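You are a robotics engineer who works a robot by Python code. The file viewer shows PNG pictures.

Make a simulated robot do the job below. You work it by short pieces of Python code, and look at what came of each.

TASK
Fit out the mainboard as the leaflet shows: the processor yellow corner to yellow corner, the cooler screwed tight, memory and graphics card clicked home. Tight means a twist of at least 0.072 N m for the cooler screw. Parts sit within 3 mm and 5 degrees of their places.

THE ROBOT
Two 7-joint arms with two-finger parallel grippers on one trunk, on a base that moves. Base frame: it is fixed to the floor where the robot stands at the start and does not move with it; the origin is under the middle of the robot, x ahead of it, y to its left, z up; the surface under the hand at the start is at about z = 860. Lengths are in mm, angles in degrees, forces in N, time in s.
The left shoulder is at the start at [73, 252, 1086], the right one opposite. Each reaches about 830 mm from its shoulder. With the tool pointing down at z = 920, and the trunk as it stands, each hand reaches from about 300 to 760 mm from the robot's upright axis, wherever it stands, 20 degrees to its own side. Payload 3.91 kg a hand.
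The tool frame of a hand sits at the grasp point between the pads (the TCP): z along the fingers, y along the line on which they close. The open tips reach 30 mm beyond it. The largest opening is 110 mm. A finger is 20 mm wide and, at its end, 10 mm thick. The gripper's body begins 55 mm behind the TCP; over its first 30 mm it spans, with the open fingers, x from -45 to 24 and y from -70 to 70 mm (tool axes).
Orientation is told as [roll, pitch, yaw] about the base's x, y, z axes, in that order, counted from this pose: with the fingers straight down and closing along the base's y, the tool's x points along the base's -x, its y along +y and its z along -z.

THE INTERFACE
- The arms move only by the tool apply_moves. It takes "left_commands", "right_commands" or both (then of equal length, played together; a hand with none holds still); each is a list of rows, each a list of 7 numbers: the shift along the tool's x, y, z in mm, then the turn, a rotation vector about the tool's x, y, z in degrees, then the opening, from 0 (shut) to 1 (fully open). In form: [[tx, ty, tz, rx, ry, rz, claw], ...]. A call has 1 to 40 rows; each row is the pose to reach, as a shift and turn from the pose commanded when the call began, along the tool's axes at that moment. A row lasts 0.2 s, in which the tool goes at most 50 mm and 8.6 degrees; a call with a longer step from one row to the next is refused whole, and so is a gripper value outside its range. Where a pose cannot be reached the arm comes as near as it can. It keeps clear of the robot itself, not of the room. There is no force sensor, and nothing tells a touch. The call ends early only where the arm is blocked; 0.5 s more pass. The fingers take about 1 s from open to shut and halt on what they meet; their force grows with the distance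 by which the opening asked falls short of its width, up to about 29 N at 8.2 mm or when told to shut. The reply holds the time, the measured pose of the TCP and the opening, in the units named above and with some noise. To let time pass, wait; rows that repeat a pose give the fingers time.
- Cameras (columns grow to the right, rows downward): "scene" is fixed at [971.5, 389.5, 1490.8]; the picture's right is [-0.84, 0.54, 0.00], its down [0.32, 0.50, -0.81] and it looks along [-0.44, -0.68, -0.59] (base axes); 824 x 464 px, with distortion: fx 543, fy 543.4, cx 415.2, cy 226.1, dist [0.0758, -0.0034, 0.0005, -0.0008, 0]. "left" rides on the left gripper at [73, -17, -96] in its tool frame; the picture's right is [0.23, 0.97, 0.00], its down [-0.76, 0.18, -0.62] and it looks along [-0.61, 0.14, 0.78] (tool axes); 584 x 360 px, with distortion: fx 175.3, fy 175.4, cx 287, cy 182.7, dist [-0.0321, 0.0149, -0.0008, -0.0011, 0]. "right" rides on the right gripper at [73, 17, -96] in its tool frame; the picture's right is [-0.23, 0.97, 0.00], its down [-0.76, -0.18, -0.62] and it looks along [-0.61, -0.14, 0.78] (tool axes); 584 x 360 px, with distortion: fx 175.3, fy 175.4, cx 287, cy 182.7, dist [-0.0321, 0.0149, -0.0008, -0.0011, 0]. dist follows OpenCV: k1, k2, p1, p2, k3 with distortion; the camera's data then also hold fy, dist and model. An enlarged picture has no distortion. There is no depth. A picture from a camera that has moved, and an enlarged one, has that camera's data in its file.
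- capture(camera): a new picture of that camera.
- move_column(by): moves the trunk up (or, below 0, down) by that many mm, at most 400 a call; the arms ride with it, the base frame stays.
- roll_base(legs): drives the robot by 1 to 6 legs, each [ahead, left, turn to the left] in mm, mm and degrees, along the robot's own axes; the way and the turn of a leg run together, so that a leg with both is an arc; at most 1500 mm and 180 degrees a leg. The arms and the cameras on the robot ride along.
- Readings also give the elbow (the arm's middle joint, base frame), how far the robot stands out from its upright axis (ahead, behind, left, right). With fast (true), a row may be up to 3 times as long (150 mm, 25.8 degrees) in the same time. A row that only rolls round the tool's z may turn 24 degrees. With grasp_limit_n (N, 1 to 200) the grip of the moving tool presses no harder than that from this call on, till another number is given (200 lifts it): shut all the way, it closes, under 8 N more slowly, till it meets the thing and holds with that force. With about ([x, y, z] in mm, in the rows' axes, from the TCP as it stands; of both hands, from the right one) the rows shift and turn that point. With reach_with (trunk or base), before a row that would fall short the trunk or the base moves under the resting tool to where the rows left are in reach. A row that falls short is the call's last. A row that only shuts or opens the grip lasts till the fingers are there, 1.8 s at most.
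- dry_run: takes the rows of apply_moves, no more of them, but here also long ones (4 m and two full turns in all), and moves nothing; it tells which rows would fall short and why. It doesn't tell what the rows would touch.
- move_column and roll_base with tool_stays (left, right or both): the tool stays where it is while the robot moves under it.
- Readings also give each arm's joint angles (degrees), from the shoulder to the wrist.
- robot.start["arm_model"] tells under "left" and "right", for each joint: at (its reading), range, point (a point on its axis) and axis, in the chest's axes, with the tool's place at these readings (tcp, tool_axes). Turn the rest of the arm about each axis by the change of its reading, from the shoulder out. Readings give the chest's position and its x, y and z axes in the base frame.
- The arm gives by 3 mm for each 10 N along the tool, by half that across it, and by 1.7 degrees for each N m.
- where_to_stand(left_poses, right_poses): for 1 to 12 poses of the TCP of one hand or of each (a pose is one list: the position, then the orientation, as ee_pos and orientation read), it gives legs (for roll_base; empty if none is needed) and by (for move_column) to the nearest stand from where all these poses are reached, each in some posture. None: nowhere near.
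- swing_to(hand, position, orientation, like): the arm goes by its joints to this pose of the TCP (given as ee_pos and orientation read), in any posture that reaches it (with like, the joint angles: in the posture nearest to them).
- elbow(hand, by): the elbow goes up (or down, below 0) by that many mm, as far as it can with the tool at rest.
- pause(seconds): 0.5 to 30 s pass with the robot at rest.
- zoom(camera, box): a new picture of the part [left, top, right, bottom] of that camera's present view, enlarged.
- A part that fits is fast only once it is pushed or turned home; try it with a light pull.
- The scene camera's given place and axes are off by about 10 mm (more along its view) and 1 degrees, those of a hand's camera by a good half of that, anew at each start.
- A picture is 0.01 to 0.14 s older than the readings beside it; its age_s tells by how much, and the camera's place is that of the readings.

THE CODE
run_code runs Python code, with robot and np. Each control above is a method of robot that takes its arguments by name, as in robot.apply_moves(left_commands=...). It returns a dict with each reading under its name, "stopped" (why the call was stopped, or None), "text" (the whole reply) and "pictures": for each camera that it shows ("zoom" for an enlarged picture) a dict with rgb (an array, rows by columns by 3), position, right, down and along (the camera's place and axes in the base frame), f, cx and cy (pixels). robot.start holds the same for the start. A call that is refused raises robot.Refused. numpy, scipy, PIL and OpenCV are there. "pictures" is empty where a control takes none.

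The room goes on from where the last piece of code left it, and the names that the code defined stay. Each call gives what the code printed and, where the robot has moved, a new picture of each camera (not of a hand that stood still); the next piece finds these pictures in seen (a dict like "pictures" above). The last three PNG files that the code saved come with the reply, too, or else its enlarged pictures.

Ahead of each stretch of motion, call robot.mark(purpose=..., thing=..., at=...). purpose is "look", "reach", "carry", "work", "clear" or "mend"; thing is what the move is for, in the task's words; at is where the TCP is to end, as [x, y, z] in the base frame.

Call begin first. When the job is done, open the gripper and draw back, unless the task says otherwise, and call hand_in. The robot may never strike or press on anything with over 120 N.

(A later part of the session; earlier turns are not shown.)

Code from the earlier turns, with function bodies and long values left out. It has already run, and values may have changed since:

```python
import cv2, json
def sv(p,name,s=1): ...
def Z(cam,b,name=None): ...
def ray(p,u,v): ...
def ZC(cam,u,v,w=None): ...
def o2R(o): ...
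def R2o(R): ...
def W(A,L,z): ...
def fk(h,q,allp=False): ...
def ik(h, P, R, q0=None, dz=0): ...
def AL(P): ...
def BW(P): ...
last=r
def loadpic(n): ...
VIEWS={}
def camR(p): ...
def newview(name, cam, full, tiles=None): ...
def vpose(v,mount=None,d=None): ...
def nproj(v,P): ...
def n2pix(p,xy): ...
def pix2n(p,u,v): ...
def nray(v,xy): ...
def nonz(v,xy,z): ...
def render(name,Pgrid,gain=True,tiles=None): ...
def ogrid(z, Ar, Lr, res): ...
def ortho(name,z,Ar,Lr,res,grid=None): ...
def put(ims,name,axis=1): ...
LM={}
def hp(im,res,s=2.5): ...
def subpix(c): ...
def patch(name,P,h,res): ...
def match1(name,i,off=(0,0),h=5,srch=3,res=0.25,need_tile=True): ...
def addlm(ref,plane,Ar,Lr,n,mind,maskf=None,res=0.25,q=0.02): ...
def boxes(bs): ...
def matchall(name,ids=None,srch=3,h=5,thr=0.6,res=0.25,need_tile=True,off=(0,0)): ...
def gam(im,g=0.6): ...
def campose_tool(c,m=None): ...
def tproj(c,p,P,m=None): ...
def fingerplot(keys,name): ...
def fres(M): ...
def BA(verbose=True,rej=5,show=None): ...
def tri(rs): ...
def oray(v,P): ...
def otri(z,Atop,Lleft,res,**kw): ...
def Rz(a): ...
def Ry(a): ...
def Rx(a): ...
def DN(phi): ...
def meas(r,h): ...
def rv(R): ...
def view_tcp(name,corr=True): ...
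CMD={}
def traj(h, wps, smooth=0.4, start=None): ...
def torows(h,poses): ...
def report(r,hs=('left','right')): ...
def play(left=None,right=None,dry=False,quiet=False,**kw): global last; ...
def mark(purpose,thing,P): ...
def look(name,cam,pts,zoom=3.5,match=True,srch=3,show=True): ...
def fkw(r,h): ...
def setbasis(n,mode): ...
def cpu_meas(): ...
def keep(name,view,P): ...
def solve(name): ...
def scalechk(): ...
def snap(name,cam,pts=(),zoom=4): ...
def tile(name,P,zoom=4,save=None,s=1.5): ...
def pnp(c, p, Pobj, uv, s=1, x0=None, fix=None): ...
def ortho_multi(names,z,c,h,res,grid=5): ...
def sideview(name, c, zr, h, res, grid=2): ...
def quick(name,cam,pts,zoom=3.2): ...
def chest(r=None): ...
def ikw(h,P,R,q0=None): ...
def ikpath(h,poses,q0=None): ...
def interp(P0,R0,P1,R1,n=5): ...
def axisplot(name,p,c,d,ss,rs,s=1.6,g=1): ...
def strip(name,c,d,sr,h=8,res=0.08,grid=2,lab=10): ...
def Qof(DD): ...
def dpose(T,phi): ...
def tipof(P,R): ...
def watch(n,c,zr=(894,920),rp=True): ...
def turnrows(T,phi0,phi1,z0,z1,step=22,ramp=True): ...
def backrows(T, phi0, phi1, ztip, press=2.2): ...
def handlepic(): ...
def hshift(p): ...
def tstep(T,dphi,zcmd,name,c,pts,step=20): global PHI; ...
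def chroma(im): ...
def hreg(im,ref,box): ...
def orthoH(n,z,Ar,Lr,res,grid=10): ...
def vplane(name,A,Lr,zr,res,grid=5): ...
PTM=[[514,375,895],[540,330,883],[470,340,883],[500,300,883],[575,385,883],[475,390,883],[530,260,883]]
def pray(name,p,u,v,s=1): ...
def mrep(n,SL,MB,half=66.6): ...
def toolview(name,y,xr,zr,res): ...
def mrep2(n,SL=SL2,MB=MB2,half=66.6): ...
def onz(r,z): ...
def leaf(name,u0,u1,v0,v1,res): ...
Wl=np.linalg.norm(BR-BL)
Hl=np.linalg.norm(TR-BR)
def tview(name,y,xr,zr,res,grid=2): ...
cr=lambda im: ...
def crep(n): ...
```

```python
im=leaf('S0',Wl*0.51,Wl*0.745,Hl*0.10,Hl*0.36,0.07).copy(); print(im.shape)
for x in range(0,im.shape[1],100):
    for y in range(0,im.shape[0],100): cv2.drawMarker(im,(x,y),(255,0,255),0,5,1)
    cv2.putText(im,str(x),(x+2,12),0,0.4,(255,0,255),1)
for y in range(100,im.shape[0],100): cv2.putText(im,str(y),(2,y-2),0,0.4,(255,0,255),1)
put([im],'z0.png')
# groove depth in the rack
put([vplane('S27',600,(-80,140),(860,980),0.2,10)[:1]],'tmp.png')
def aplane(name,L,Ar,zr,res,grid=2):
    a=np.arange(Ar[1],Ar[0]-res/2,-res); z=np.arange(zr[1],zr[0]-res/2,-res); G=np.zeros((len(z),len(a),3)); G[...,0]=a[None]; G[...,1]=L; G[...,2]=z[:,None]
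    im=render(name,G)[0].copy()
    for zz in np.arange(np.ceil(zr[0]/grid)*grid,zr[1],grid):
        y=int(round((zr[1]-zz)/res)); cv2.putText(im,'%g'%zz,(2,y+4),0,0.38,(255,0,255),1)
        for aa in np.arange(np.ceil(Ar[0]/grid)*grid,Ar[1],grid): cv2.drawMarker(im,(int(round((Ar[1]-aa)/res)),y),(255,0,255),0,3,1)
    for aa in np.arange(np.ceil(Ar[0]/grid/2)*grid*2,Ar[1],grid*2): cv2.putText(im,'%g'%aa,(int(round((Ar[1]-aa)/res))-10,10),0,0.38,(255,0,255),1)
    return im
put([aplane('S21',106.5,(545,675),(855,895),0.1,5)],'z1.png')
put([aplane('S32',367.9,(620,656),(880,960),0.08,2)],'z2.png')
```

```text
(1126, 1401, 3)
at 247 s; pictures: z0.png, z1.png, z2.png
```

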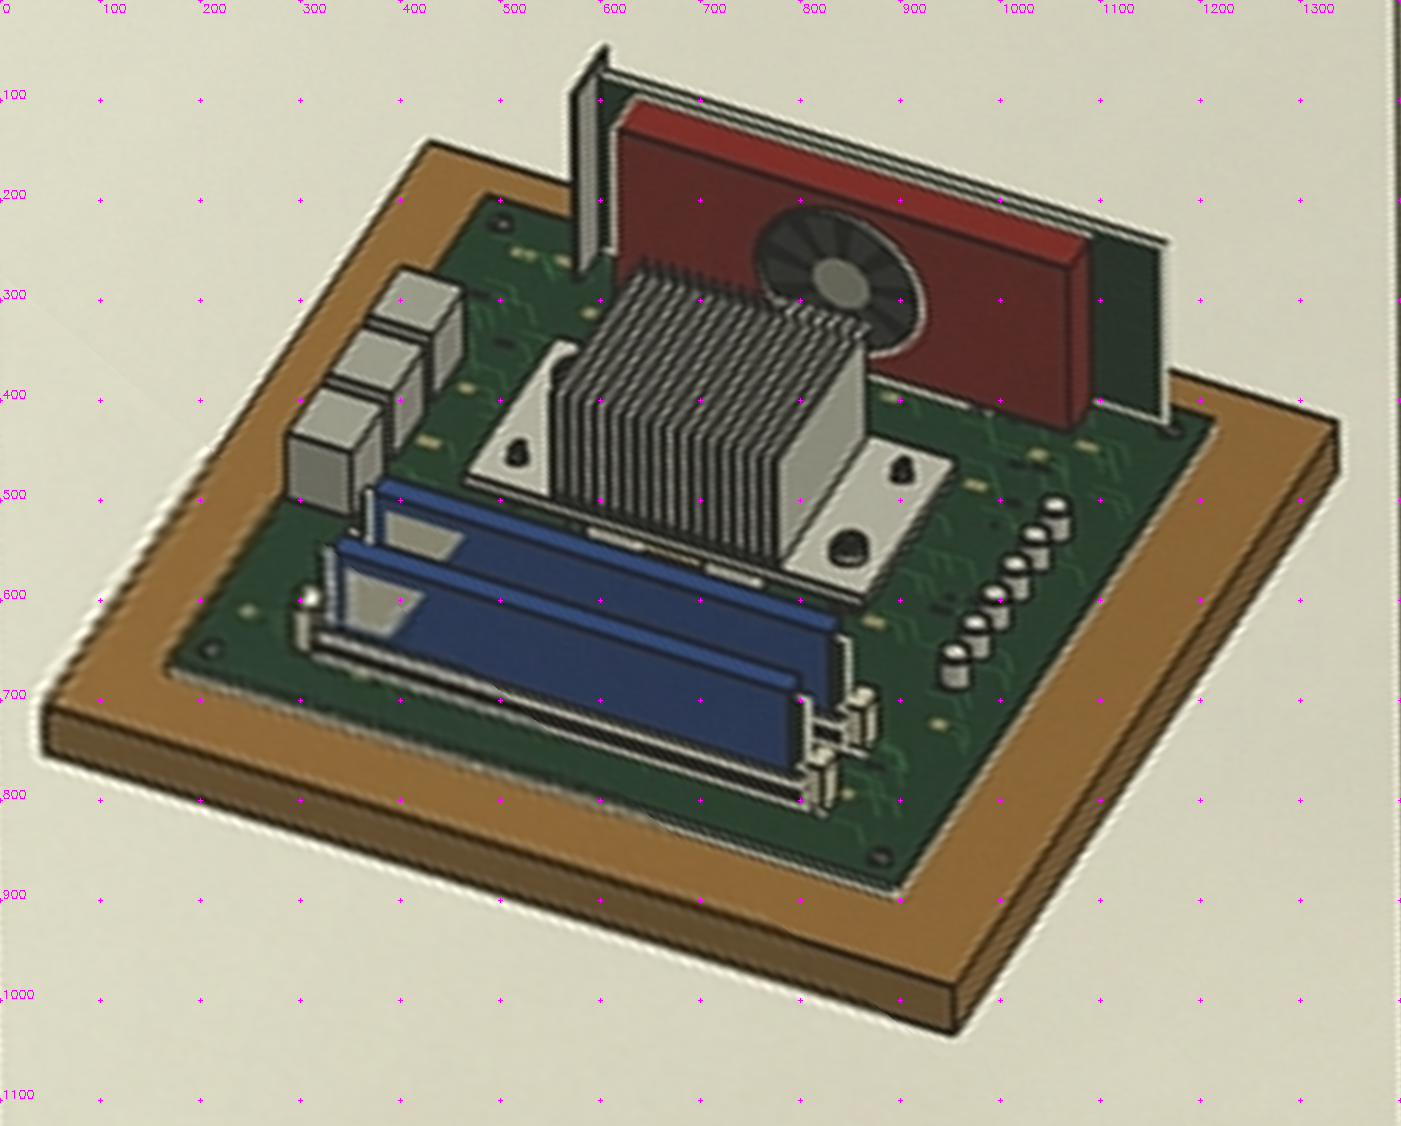

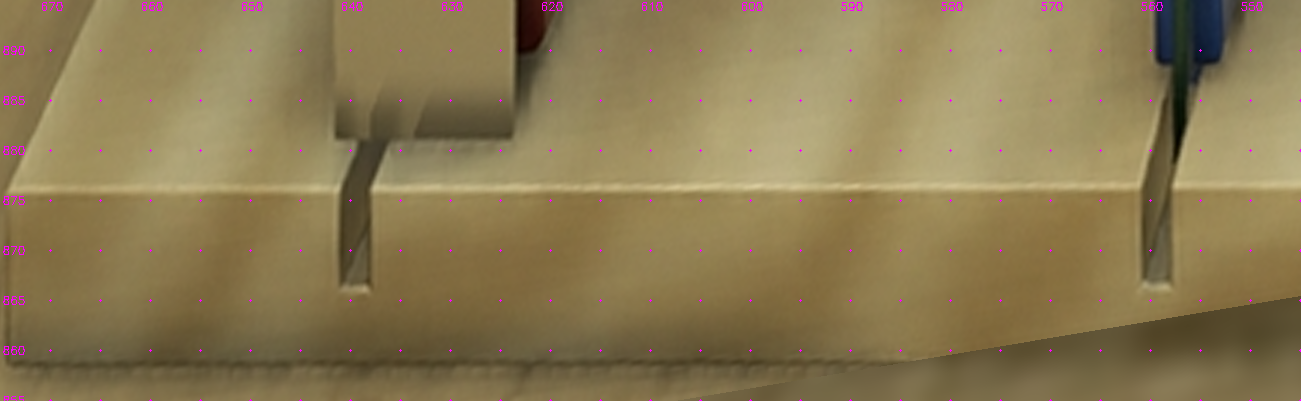

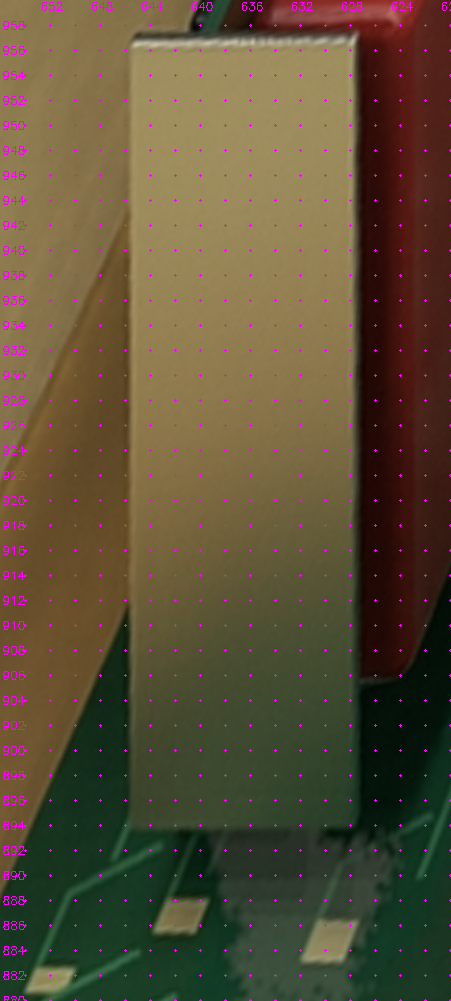

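```python
for i,lm in LM.items(): print(i,np.round(lm['P'],1),lm['plane'],lm.get('gone'))
snap('S33','scene',[[600,390,885],[500,390,885],[600,230,900],[500,230,900],[570,306,920]],6)
for P in ([651.5,399,883],[477.5,399,883],[540,395,903],[575,338,933],[500,370,917]): tile('R84',P,6)
put([ortho_multi(['S33','R84','R71','R23','R20'],882.5,c,8,0.07,2) for c in ([651.5,399],[477.5,398.5],[651.7,215],[477.7,214.5])],'z0.png',0)
```

```text
350.5 882.5] pcb None
pcb21 [625.2 391.5 882.5] pcb None
pcb22 [643.4 385.9 882.5] pcb None
pcb23 [572.5 239.7 882.5] pcb None
pcb24 [649.7 216.5 882.5] pcb None
pcb25 [609.6 292.1 882.5] pcb None
pcb26 [579.9 268.  882.5] pcb None
pcb27 [609.8 269.  882.5] pcb None
pcb28 [648.7 242.1 882.5] pcb None
pcb29 [624.3 244.  882.5] pcb None
pcb30 [610.8 241.2 882.6] pcb None
pcb31 [648.9 400.1 882.5] pcb None
pcb32 [475.6 212.8 882.6] pcb None
pcb33 [611.  297.8 882.5] pcb None
pcb34 [624.8 237.2 882.5] pcb None
pcb35 [535.  307.6 882.5] pcb None
pcb36 [537.7 331.6 882.5] pcb None
pcb37 [609.3 286.3 882.5] pcb None
pcb38 [622.5 314.7 882.5] pcb None
pcb39 [609.5 314.4 882.5] pcb None
pcb40 [574.  233.  882.5] pcb None
pcb41 [545.4 326.7 882.6] pcb None
pcb42 [633.9 228.8 882.6] pcb None
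pcb43 [566.5 237.8 882.6] pcb None
pcb44 [585.  250.  882.5] pcb None
pcb45 [494.6 387.7 882.5] pcb None
pcb46 [576.4 351.4 882.5] pcb None
pcb47 [627.5 253.3 882.5] pcb None
pcb48 [584.8 257.4 882.5] pcb None
pcb49 [575.6 249.5 882.5] pcb None
pcb50 [527.9 345.  882.5] pcb None
pcb51 [570.6 350.4 882.5] pcb None
pcb52 [541.5 313.3 882.5] pcb None
pcb53 [625.8 355.7 882.6] pcb None
pcb54 [626.  383.9 882.5] pcb None
pcb55 [619.1 391.2 882.5] pcb None
pcb56 [608.6 304.8 882.5] pcb None
pcb57 [541.8 357.2 882.5] pcb None
pcb58 [616.  314.2 882.5] pcb None
pcb59 [609.6 275.  882.5] pcb None
pcb60 [570.8 344.4 882.5] pcb None
pcb61 [615.7 368.4 882.6] pcb None
pcb62 [652.4 361.4 882.6] pcb None
pcb63 [620.7 230.3 882.5] pcb None
pcb64 [640.2 224.  882.6] pcb None
pcb65 [501.9 227.7 882.5] pcb None
pcb66 [576.6 258.8 882.5] pcb None
pcb67 [622.1 216.8 882.6] pcb None
pcb68 [502.  358.8 882.5] pcb None
pcb69 [541.5 293.  882.5] pcb None
pcb70 [620.9 307.5 882.5] pcb None
pcb71 [536.5 280.7 882.5] pcb None
pcb72 [527.7 216.5 882.5] pcb None
pcb73 [526.8 321.  882.5] pcb None
pcb74 [529.4 303.  882.5] pcb None
pcb75 [540.1 286.3 882.5] pcb None
pcb76 [619.5 250.9 882.5] pcb None
pcb77 [626.9 301.  882.5] pcb None
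pcb78 [543.5 257.  882.5] pcb None
pcb79 [630.9 359.5 882.5] pcb None
pcb80 [541.5 305.7 882.5] pcb None
pcb81 [536.7 272.8 882.5] pcb None
pcb82 [548.6 265.9 882.5] pcb None
pcb83 [609.8 262.6 882.5] pcb None
pcb84 [611.4 321.1 882.5] pcb None
pcb85 [545.6 297.3 882.5] pcb None
pcb86 [527.3 287.2 882.5] pcb None
pcb87 [620.9 299.8 882.5] pcb None
pcb88 [502.5 285.9 882.5] pcb None
pcb89 [542.1 350.3 882.5] pcb None
pcb90 [585.3 240.9 882.5] pcb None
pcb91 [611.4 234.6 882.6] pcb None
pcb92 [619.9 273.4 882.5] pcb None
pcb93 [545.3 318.2 882.5] pcb None
pcb94 [503.4 326.  882.6] pcb None
pcb95 [503.3 344.4 882.5] pcb None
pcb96 [616.8 213.5 882.5] pcb None
pcb97 [629.1 220.2 882.6] pcb None
pcb98 [632.4 392.9 882.6] pcb None
pcb99 [553.  232.7 882.5] pcb None
pcb100 [642.9 231.4 882.5] pcb None
pcb101 [475.9 352.  882.5] pcb None
pcb102 [637.7 379.5 882.6] pcb None
pcb103 [532.3 314.5 882.5] pcb None
pcb104 [615.2 386.1 882.5] pcb None
pcb105 [650.8 378.3 882.5] pcb None
pcb106 [532.2 268.5 882.5] pcb None
pcb107 [548.4 341.6 882.6] pcb None
pcb108 [502.5 270.  882.5] pcb None
pcb109 [503.4 221.7 882.5] pcb None
pcb110 [533.2 219.2 882.5] pcb None
pcb111 [584.8 233.8 882.6] pcb None
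pcb112 [538.3 253.  882.5] pcb None
pcb113 [621.  377.  882.5] pcb None
pcb114 [619.9 348.5 882.5] pcb None
pcb115 [641.4 370.7 882.6] pcb None
pcb116 [628.  329.3 882.5] pcb None
pcb117 [603.9 356.5 882.5] pcb None
pcb118 [537.8 345.9 882.5] pcb None
pcb119 [535.7 301.1 882.5] pcb None
pcb120 [629.6 274.6 882.5] pcb None
pcb121 [551.1 244.4 882.5] pcb None
pcb122 [619.1 322.7 882.5] pcb None
pcb123 [503.1 238.6 882.5] pcb None
pcb124 [620.9 280.8 882.5] pcb None
pcb125 [576.9 343.7 882.5] pcb None
pcb126 [606.4 246.7 882.6] pcb None
pcb127 [502.5 293.1 882.5] pcb None
pcb128 [579.7 237.3 882.6] pcb None
pcb129 [562.1 358.2 882.5] pcb None
pcb130 [611.6 328.5 882.5] pcb None
pcb131 [603.9 336.6 882.6] pcb None
pcb132 [529.  295.3 882.5] pcb None
pcb133 [620.2 258.5 882.5] pcb None
pcb134 [628.3 308.4 882.5] pcb None
pcb135 [503.5 334.1 882.5] pcb None
wsA [613.5 599.7 874.6] None None
wsB [631.5 513.7 874.6] None None
wsC [509.6 498.8 870.6] None None
wsD [455.3 513.4 870.7] None None
wsE [458.  438.8 866.8] None None
wsF [440.7 414.7 866.9] None None
wsG [440.9 197.7 866.8] None None
wsH [668.3 439.8 867. ] None None
wsI [686.  415.5 866.7] None None
wsJ [684.5 205.2 872. ] None None
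wsK [481.3 100.  877. ] None None
tab147 [434.3 135.9 858.6] tab None
tab148 [725.3 423.  858.6] tab None
tab149 [729.7 323.7 858.6] tab None
tab150 [777.2 471.4 858.6] tab None
tab151 [691.  621.6 858.6] tab None
tab152 [549.8 622.9 858.6] tab None
tab153 [698.7 541.2 858.6] tab None
tab154 [709.4  -4.1 858.6] tab None
tab155 [765.  516.  858.6] tab None
tab156 [654.5 642.  858.6] tab None
tab157 [623.1 108.2 858.6] tab None
tab158 [729.5 175.  858.6] tab None
tab159 [753.1 106.1 858.6] tab None
tab160 [735.1  84.6 858.6] tab None
tab161 [747.3 153.5 858.6] tab None
tab162 [468.2 579.8 858.6] tab None
tab163 [715.2 -37.5 858.6] tab None
tab164 [761.5  64.8 858.6] tab None
tab165 [728.6 229.  858.6] tab None
tab166 [776.3 567.2 858.6] tab None
tab167 [545.9 523.4 858.6] tab None
tab168 [633.4 625.  858.6] tab None
tab169 [719.9 371.4 858.6] tab None
tab170 [ 4.458e+02 -8.000e-01  8.586e+02] tab None
tab171 [779.2 -26.6 858.6] tab None
tab172 [713.5 123.6 858.6] tab None
tab173 [487.6 562.6 858.6] tab None
tab174 [710.9 159.6 858.6] tab None
tab175 [665.3 108.7 858.6] tab None
tab176 [681.7 594.2 858.6] tab None
tab177 [589.7 511.7 858.6] tab None
tab178 [690.8 577.5 858.6] tab None
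tab179 [709.4 445.  858.6] tab None
tab180 [725.4 131.1 858.6] tab None
tab181 [641.7 108.4 858.6] tab None
tab182 [578.6 108.2 858.6] tab None
tab183 [657.4 118.2 858.6] tab None
tab184 [523.7 109.  858.6] tab None
tab185 [706.   30.5 858.6] tab None
tab186 [779.9 368.8 858.6] tab None
tab187 [678.  648.7 858.6] tab None
tab188 [744.6  33.6 858.6] tab None
tab189 [659.1 559.6 858.6] tab None
tab190 [757.4 209.1 858.6] tab None
tab191 [589.2 611.1 858.6] tab None
tab192 [724.   38.4 858.6] tab None
tab193 [729.9 -58.7 858.6] tab None
tab194 [677.5 108.  858.6] tab None
tab195 [563.  631.2 858.6] tab None
tab196 [755.5 630.5 858.6] tab None
tab197 [733.7 542.3 858.6] tab None
tab198 [771.9 652.4 858.6] tab None
tab199 [425.7 -46.5 858.6] tab None
tab200 [556.5 581.8 858.6] tab None
tab201 [493.5 121.6 858.6] tab None
tab202 [780.5 640.  858.6] tab None
tab203 [544.4 109.4 858.6] tab None
tab204 [572.5 611.6 858.6] tab None
tab205 [595.  110.2 858.6] tab None
tab206 [694.1  43.4 858.6] tab None
tab207 [787.7 526.3 858.6] tab None
tab208 [719.3 207.1 858.6] tab None
tab209 [748.4 428.5 858.6] tab None
tab210 [609.2 112.4 858.6] tab None
tab211 [503.4 114.4 858.6] tab None
tab212 [425.4 -21.9 858.6] tab None
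tab213 [510.8 614.3 858.6] tab None
tab214 [558.1 611.3 858.6] tab None
tab215 [728.7 492.6 858.6] tab None
tab216 [703.3 -37.1 858.6] tab None
tab217 [711.3 -24.  858.6] tab None
tab218 [535.5 624.1 858.6] tab None
tab219 [476.2 598.  858.6] tab None
tab220 [710.7   8.8 858.6] tab None
tab221 [750.6 513.7 858.6] tab None
tab222 [710.1 184.9 858.6] tab None
tab223 [784.2 438.8 858.6] tab None
tab224 [462.  114.4 858.6] tab None
tab225 [425.8 -33.8 858.6] tab None
tab226 [769.3 492.9 858.6] tab None
tab227 [434.8  56.4 858.6] tab None
tab228 [536.1 132.3 858.6] tab None
tab229 [440.9  90.5 858.6] tab None
tab230 [558.4 110.7 858.6] tab None
tab231 [767.  635.3 858.6] tab None
tab232 [439.8 110.4 858.6] tab None
tab233 [624.4 123.5 858.6] tab None
tab234 [700.4 -58.6 858.6] tab None
tab235 [771.4 313.9 858.6] tab None
tab236 [511.1 127.7 858.6] tab None
tab237 [745.1 617.1 858.6] tab None
tab238 [446.4  59.5 858.6] tab None
tab239 [427.1 107.  858.6] tab None
tab240 [527.1 614.2 858.6] tab None
tab241 [634.3 648.8 858.6] tab None
tab242 [616.3 644.1 858.6] tab None
tab243 [480.  120.8 858.6] tab None
tab244 [670.1 126.2 858.6] tab None
at 247 s; pictures: z0.png
```

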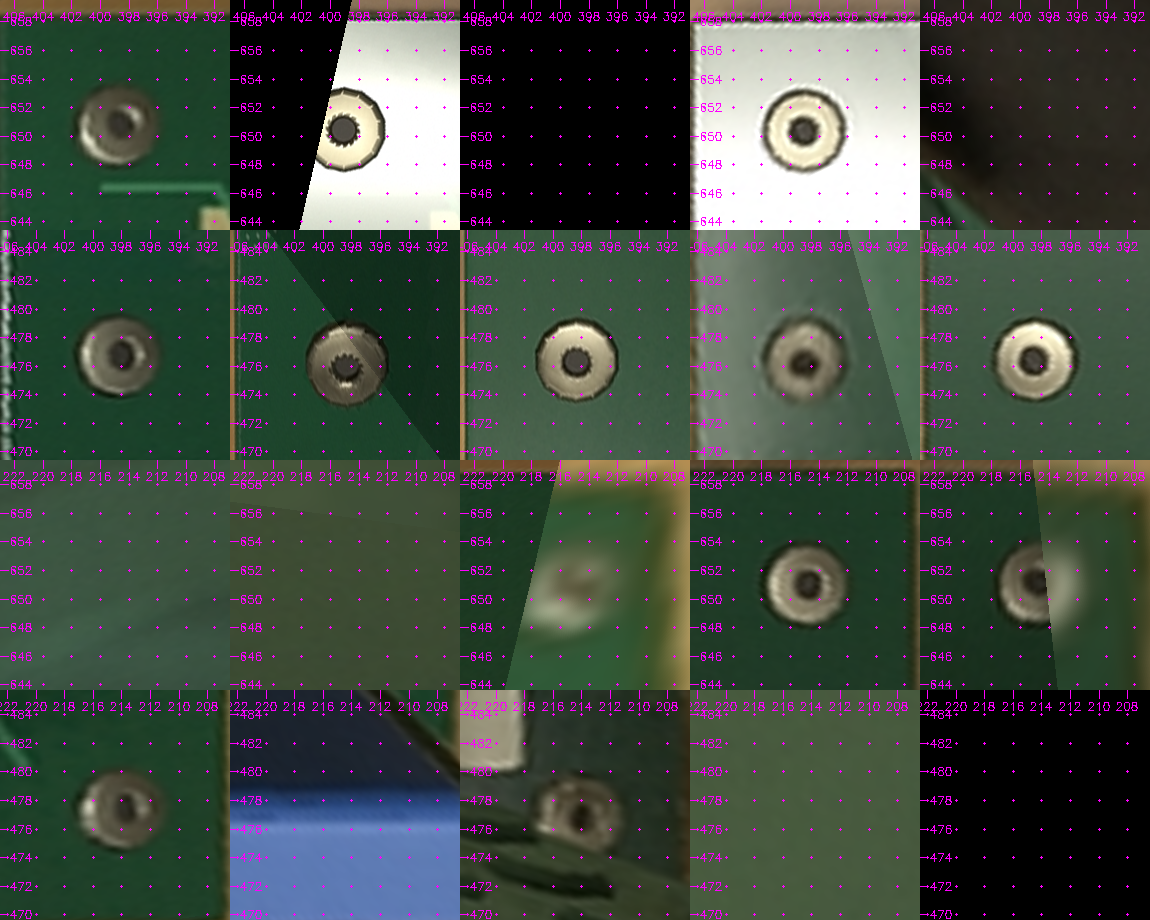

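```python
put([aplane('S33',338.0,(540,610),(885,940),0.08,2)],'z2.png')
hp=np.array([[650.5,399.0],[651.0,214.9],[476.5,398.5],[477.0,214.4]]); hx=np.array([[502,224],[1174,430],[211,649],[881,858.]])
Mx=np.linalg.lstsq(np.c_[hp,np.ones(4)],hx,rcond=None)[0]; print(Mx, np.c_[hp,np.ones(4)]@Mx-hx)
zs=3.01
def lp(P): P=np.array(P,float); return np.r_[P[:2],1]@Mx+np.array([0,-zs*(P[2]-882.6)])
K=2
im=cv2.resize(leaf('S0',Wl*0.51,Wl*0.745,Hl*0.10,Hl*0.36,0.07),None,fx=K,fy=K,interpolation=cv2.INTER_CUBIC)
def box(A0,A1,L0,L1,z0,z1,c=(0,255,255)):
    for a in (A0,A1):
        for l in (L0,L1):
            for z in (z0,z1):
                if a==A1 and l==L1 and z==z0: continue
                q=(lp([a,l,z])+0.5)*K-0.5; cv2.circle(im,(int(round(q[0])),int(round(q[1]))),2,c,-1)
box(486.6,493.1,243.4,369.4,891.3,917.7); box(510.5,517,243.4,369.4,891.3,917.7)
box(547.5,602.9,274.9,338,897,933,(255,0,255))
box(628,641,232,357,895.4,949,(0,255,0)); box(641,642.6,212,367,894.5,953,(255,255,0)); box(627.5,645.6,367,368,893.8,956.7,(255,0,0))
box(485.6,494.1,234,239.2,882.5,896.6,(255,128,0)); box(485.6,494.1,373.6,378.8,882.5,896.6,(255,128,0))
put([im[900:1760,500:1900]],'z0.png'); put([im[40:1200,1060:2460]],'z1.png')
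```

```text
[[ 1.68862118e+00 -2.44789151e+00]
 [-3.64017213e+00 -1.13375310e+00]
 [ 8.56480600e+02  2.26797092e+03]] [[ 0.5  -0.75]
 [-0.5   0.75]
 [-0.5   0.75]
 [ 0.5  -0.75]]
at 247 s; pictures: z2.png, z0.png, z1.png
```

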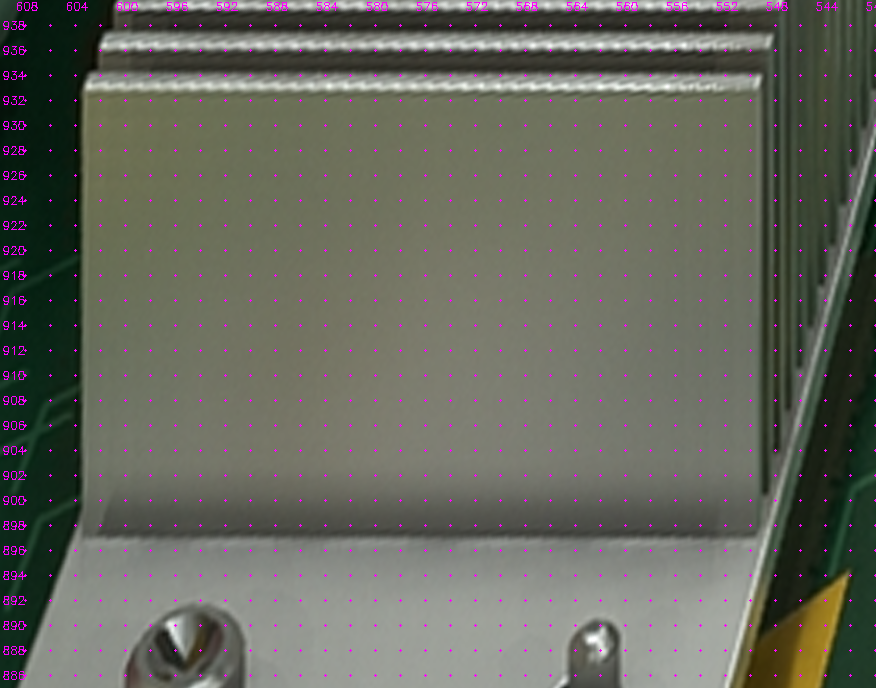

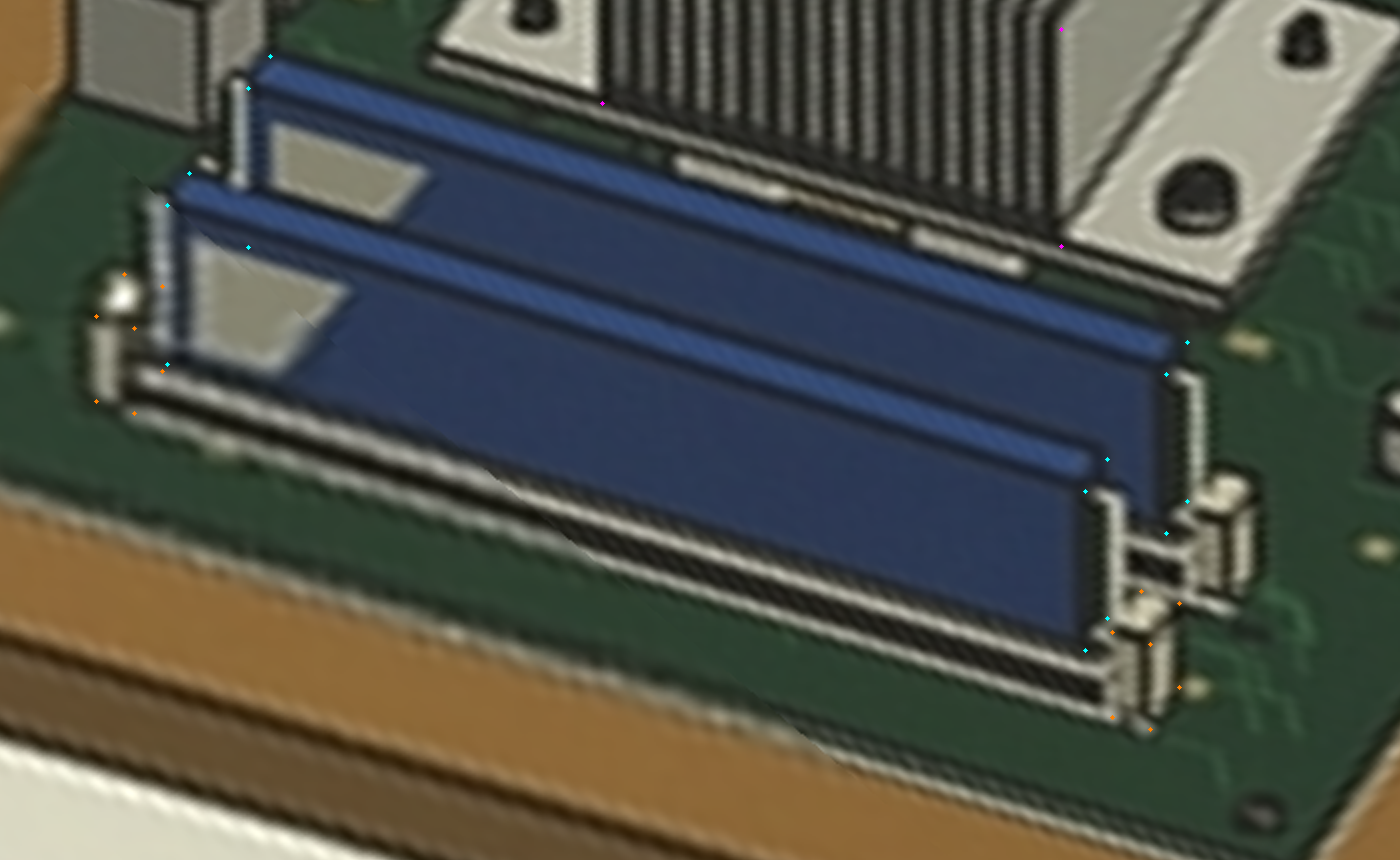

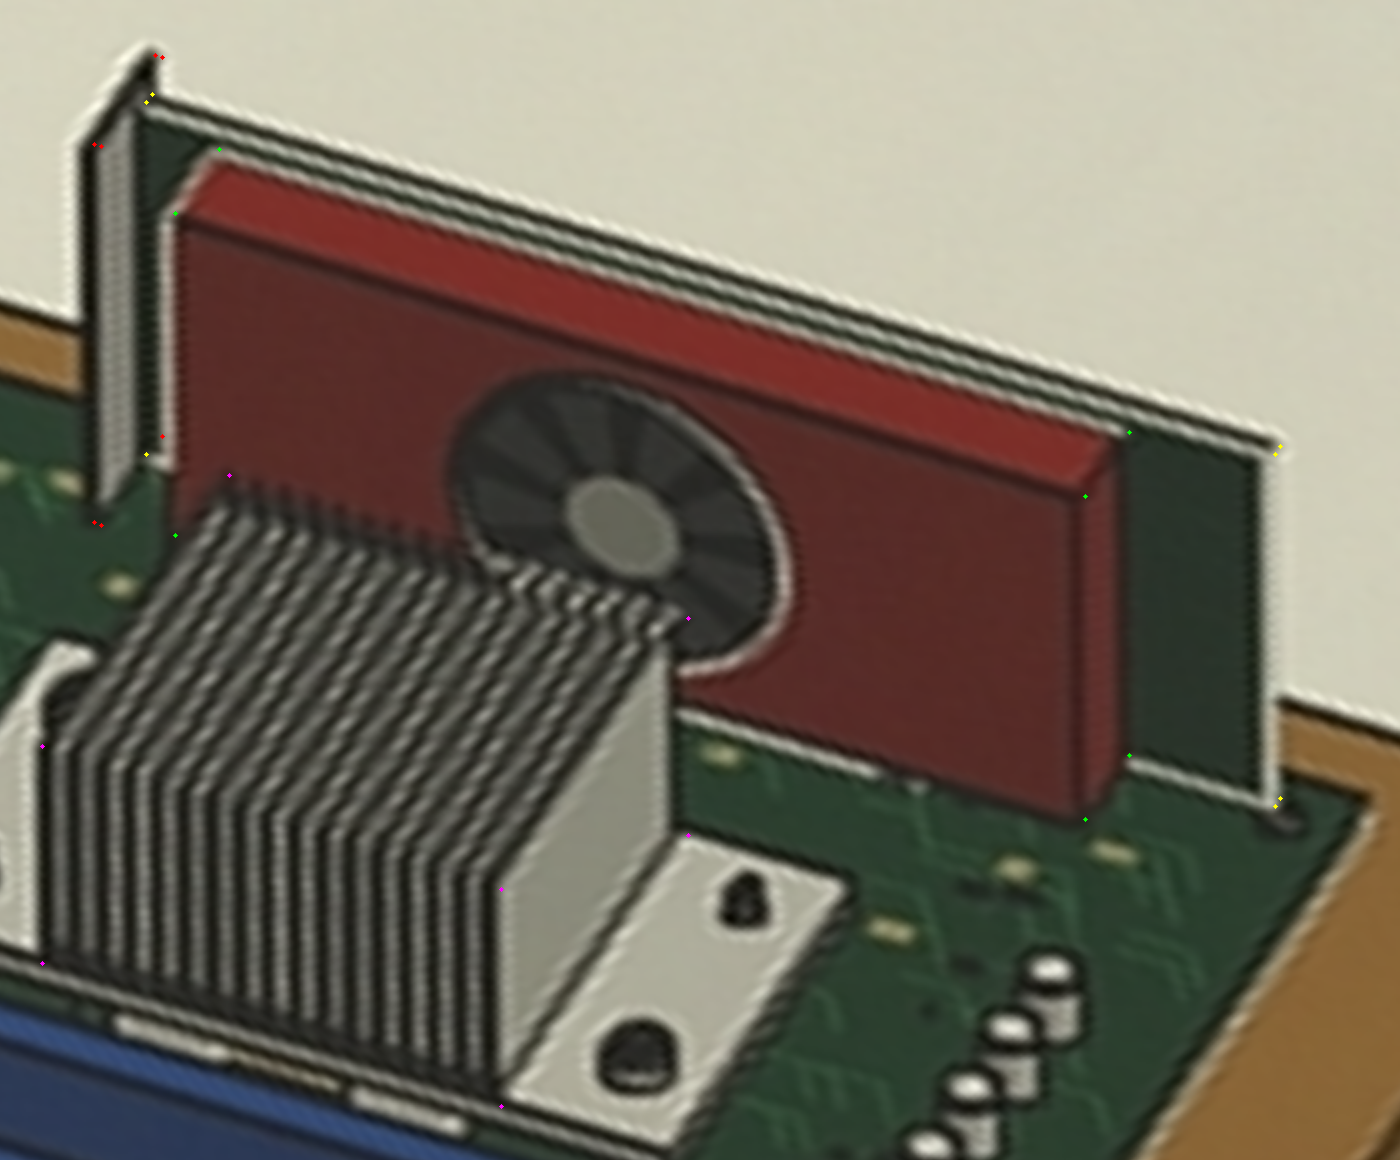

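```python
play(right=traj('right',[([636.9,307.1,949.6],DN(-89.75),None,15)],smooth=0.4))
crep('R85')
snap('S34','scene',[[636,330,915]],6); sv(VIEWS['S34']['tiles'][0],'z0.png',1.6)
def shifts(n1,n2,boxes,k=0):
    ga=cv2.cvtColor(VIEWS[n1]['tiles'][k]['rgb'],cv2.COLOR_RGB2GRAY).astype(np.float32); gb=cv2.cvtColor(VIEWS[n2]['tiles'][k]['rgb'],cv2.COLOR_RGB2GRAY).astype(np.float32)
    for nm,(x0,y0,x1,y1) in boxes.items():
        w=cv2.createHanningWindow((x1-x0,y1-y0),cv2.CV_32F)
        (dx,dy),q=cv2.phaseCorrelate(ga[y0:y1,x0:x1].copy(),gb[y0:y1,x0:x1].copy(),w); print(nm,round(dx,2),round(dy,2),round(q,2))
BX={'card':(300,165,420,230),'board edge':(270,385,360,455),'cooler':(490,320,620,400),'table':(90,280,240,440)}
shifts('S32','S34',BX)
```

```text
right at [637.  306.3 947.2] err [ 0.1 -0.8 -2.4] rot err [ 0.    0.   -0.05] w 17.5 q [121.2, 6.5, -86.3, 85.7, -88.8, 94.1, -11.7]
Traceback (most recent call last):
  File "code166", line 2, in <module>
    crep('R85')
    ~~~~^^^^^^^
  File "code159", line 3, in crep
    P,R=quick(n,'right',PTC,3.5); c=P+R@CB; e1=P+R@(CB+[42,0,0]); e2=P+R@(CB-[42,0,0])
        ~~~~~^^^^^^^^^^^^^^^^^^^
  File "code57", line 11, in quick
    m=match1(name,i,(0,0),5,srch,0.25)
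  File "code18", line 23, in match1
    c=cv2.matchTemplate(hp(I,res)[k:-k,k:-k],hp(T,res)[k:-k,k:-k],cv2.TM_CCOEFF_NORMED)
                        ~~^^^^^^^
TypeError: 'numpy.ndarray' object is not callable
at 249 s; pictures: scene, 1436_zoom.png, 1437_zoom.png, 1438_zoom.png
```

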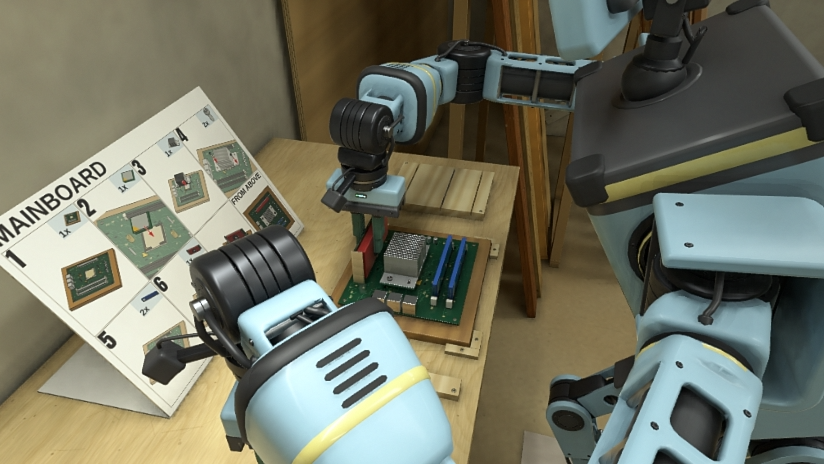

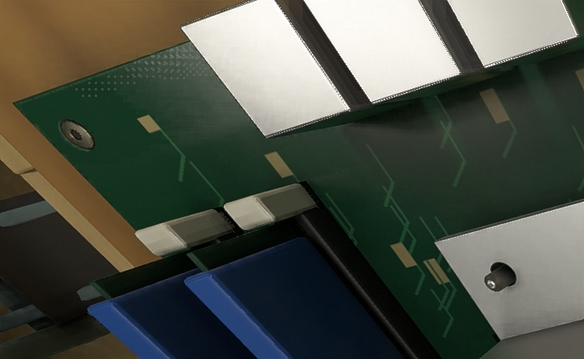

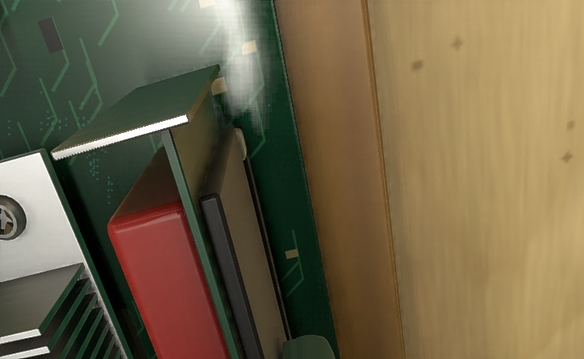

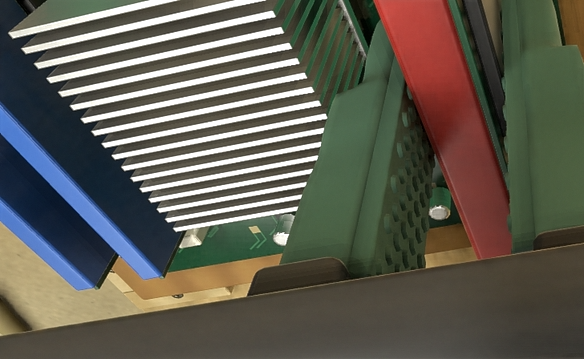

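```python
import linecache,re
src=''.join(linecache.getlines('code18'))
m=re.search(r'^def hp\(.*?(?=^\S)',src,re.S|re.M)
if m is None:
    for i in range(1,60):
        s=''.join(linecache.getlines('code%d'%i)); m=re.search(r'^def hp\(.*?(?=^\S)',s,re.S|re.M)
        if m: break
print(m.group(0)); exec(m.group(0))
crep('R85')
snap('S34','scene',[[636,330,915]],6); sv(VIEWS['S34']['tiles'][0],'z0.png',1.6)
def shifts(n1,n2,boxes,k=0):
    ga=cv2.cvtColor(VIEWS[n1]['tiles'][k]['rgb'],cv2.COLOR_RGB2GRAY).astype(np.float32); gb=cv2.cvtColor(VIEWS[n2]['tiles'][k]['rgb'],cv2.COLOR_RGB2GRAY).astype(np.float32)
    for nm,(x0,y0,x1,y1) in boxes.items():
        w=cv2.createHanningWindow((x1-x0,y1-y0),cv2.CV_32F)
        (dx,dy),q=cv2.phaseCorrelate(ga[y0:y1,x0:x1].copy(),gb[y0:y1,x0:x1].copy(),w); print(nm,round(dx,2),round(dy,2),round(q,2))
BX={'card':(300,165,420,230),'board edge':(270,385,360,455),'cooler':(490,320,620,400),'table':(130,180,280,340)}
shifts('S32','S34',BX)
```

```text
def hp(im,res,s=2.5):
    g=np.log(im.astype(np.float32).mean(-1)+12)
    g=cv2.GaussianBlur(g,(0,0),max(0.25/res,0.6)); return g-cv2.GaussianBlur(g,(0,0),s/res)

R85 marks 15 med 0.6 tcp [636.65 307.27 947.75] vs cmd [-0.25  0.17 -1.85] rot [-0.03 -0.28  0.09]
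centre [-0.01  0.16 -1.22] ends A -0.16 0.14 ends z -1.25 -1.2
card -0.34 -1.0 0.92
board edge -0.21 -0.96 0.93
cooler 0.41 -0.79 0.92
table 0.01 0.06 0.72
at 249 s; pictures: z0.png
```

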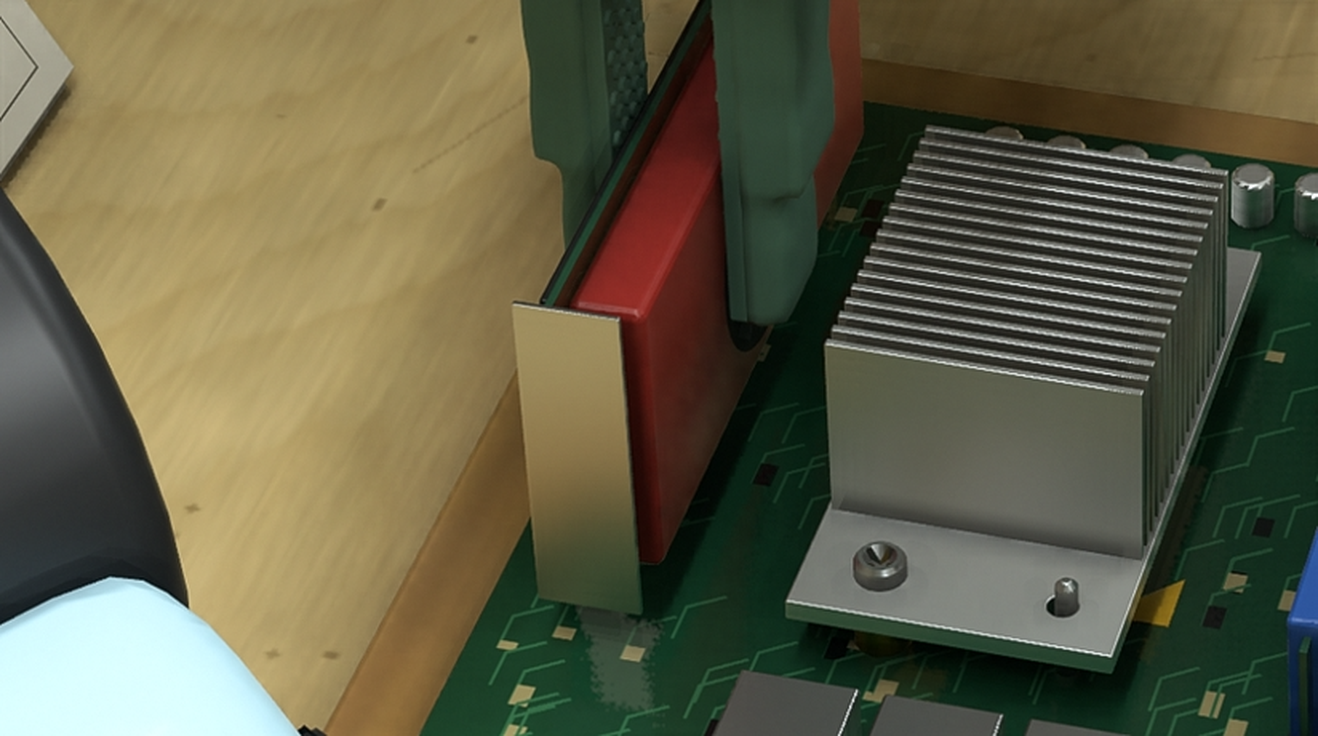

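```python
put([aplane('S25',317.4,(468,522),(898,950),0.06,2)],'z0.png')
put([aplane('S33',369.4,(480,524),(890,925),0.05,2)],'z1.png')
```

```text
at 249 s; pictures: z0.png, z1.png
```

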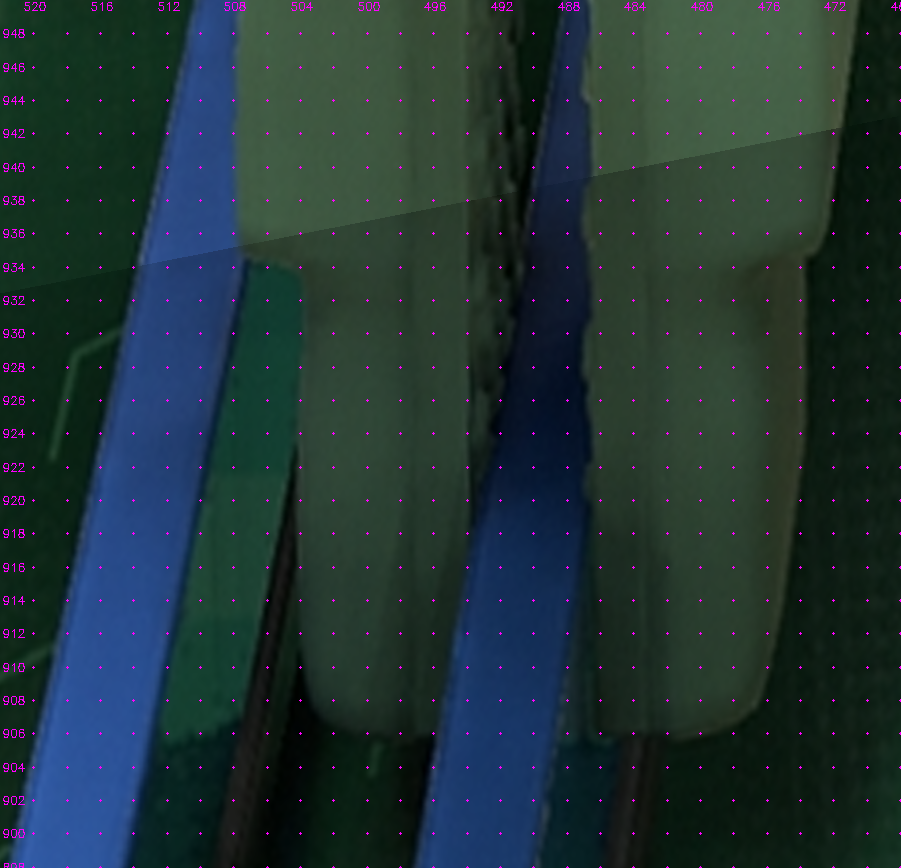

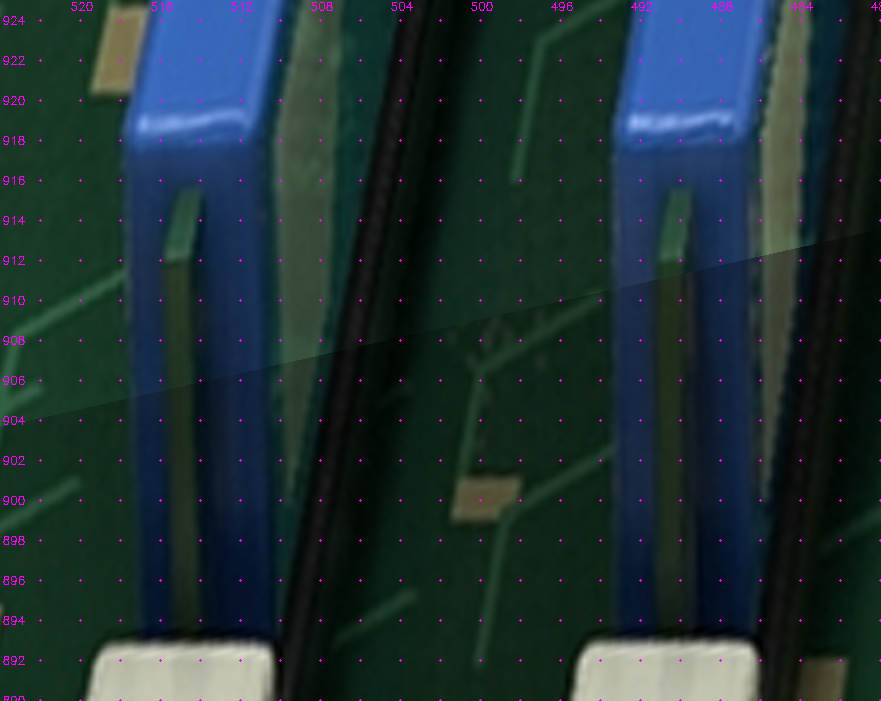

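```python
Pc=np.array([636.8,307.2,947.4]); Rc=CMD['right'][1]
G1=np.array([514.2,306.5,937.3])
wp=[([Pc[0],Pc[1],996],None,None,100),([615,307,1004],None,None,150),([530,306.5,995],DN(-89.9),None,170),([514.2,306.5,980],None,None,110),([514.2,306.5,956],None,None,70),(G1,None,None,35)]
t=traj('right',wp,smooth=0.4,start=[Pc,Rc,27])
t=[(p,r,27 if (p[2]<998 and p[0]>600) else 12) for p,r,g in t]
print([(p.round(0).tolist(),g) for p,r,g in t])
r=play(right=t,dry=True)
if 'every row' in r['text']:
    mark('clear','graphics card',[Pc[0],Pc[1],996])
    play(right=[(Pc,Rc,0),(Pc,Rc,27)])
    if last['right_gripper_width']>24:
        mark('mend','memory',G1)
        play(right=t)
        quick('R86','right',PTM,3.5); sv(VIEWS['R86']['full'],'z1.png',2)
        snap('S35','scene',[[636,330,915],[500,306,905]],6); sv(VIEWS['S35']['tiles'][0],'z0.png',1.6); sv(VIEWS['S35']['tiles'][1],'z2.png',1.6)
        shifts('S32','S35',BX)
```

```text
[([637.0, 307.0, 950.0], 27), ([637.0, 307.0, 966.0], 27), ([637.0, 307.0, 984.0], 27), ([626.0, 307.0, 999.0], 12), ([598.0, 307.0, 1002.0], 12), ([567.0, 307.0, 999.0], 12), ([537.0, 307.0, 995.0], 12), ([519.0, 307.0, 984.0], 12), ([514.0, 306.0, 970.0], 12), ([514.0, 306.0, 958.0], 12), ([514.0, 306.0, 950.0], 12), ([514.0, 306.0, 944.0], 12), ([514.0, 306.0, 938.0], 12), ([514.0, 306.0, 937.0], 12)]
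14 rows: every row is in reach
right at [636.2 305.8 947.2] err [-0.6 -1.4 -0.2] rot err [-0.1  -0.1  -0.15] w 26.8 q [121.2, 6.6, -86.2, 85.8, -88.8, 94.1, -11.6]
right at [515.8 307.3 936.9] err [ 1.6  0.8 -0.4] rot err [ 0.  -0.1 -0. ] w 12.0 q [121.5, 8.6, -87.7, 110.4, -87.3, 91.7, 11.0]
R86 marks 19 med 0.39 tcp [516.26 307.44 937.23] vs cmd [ 2.06  0.94 -0.07] rot [-0.02 -0.25  0.19]
card 3.36 -1.11 0.91
board edge 3.39 -0.96 0.91
cooler 3.76 -0.84 0.96
table -0.07 -0.07 0.64
at 253 s; pictures: scene, right, z1.png, z0.png, z2.png
```

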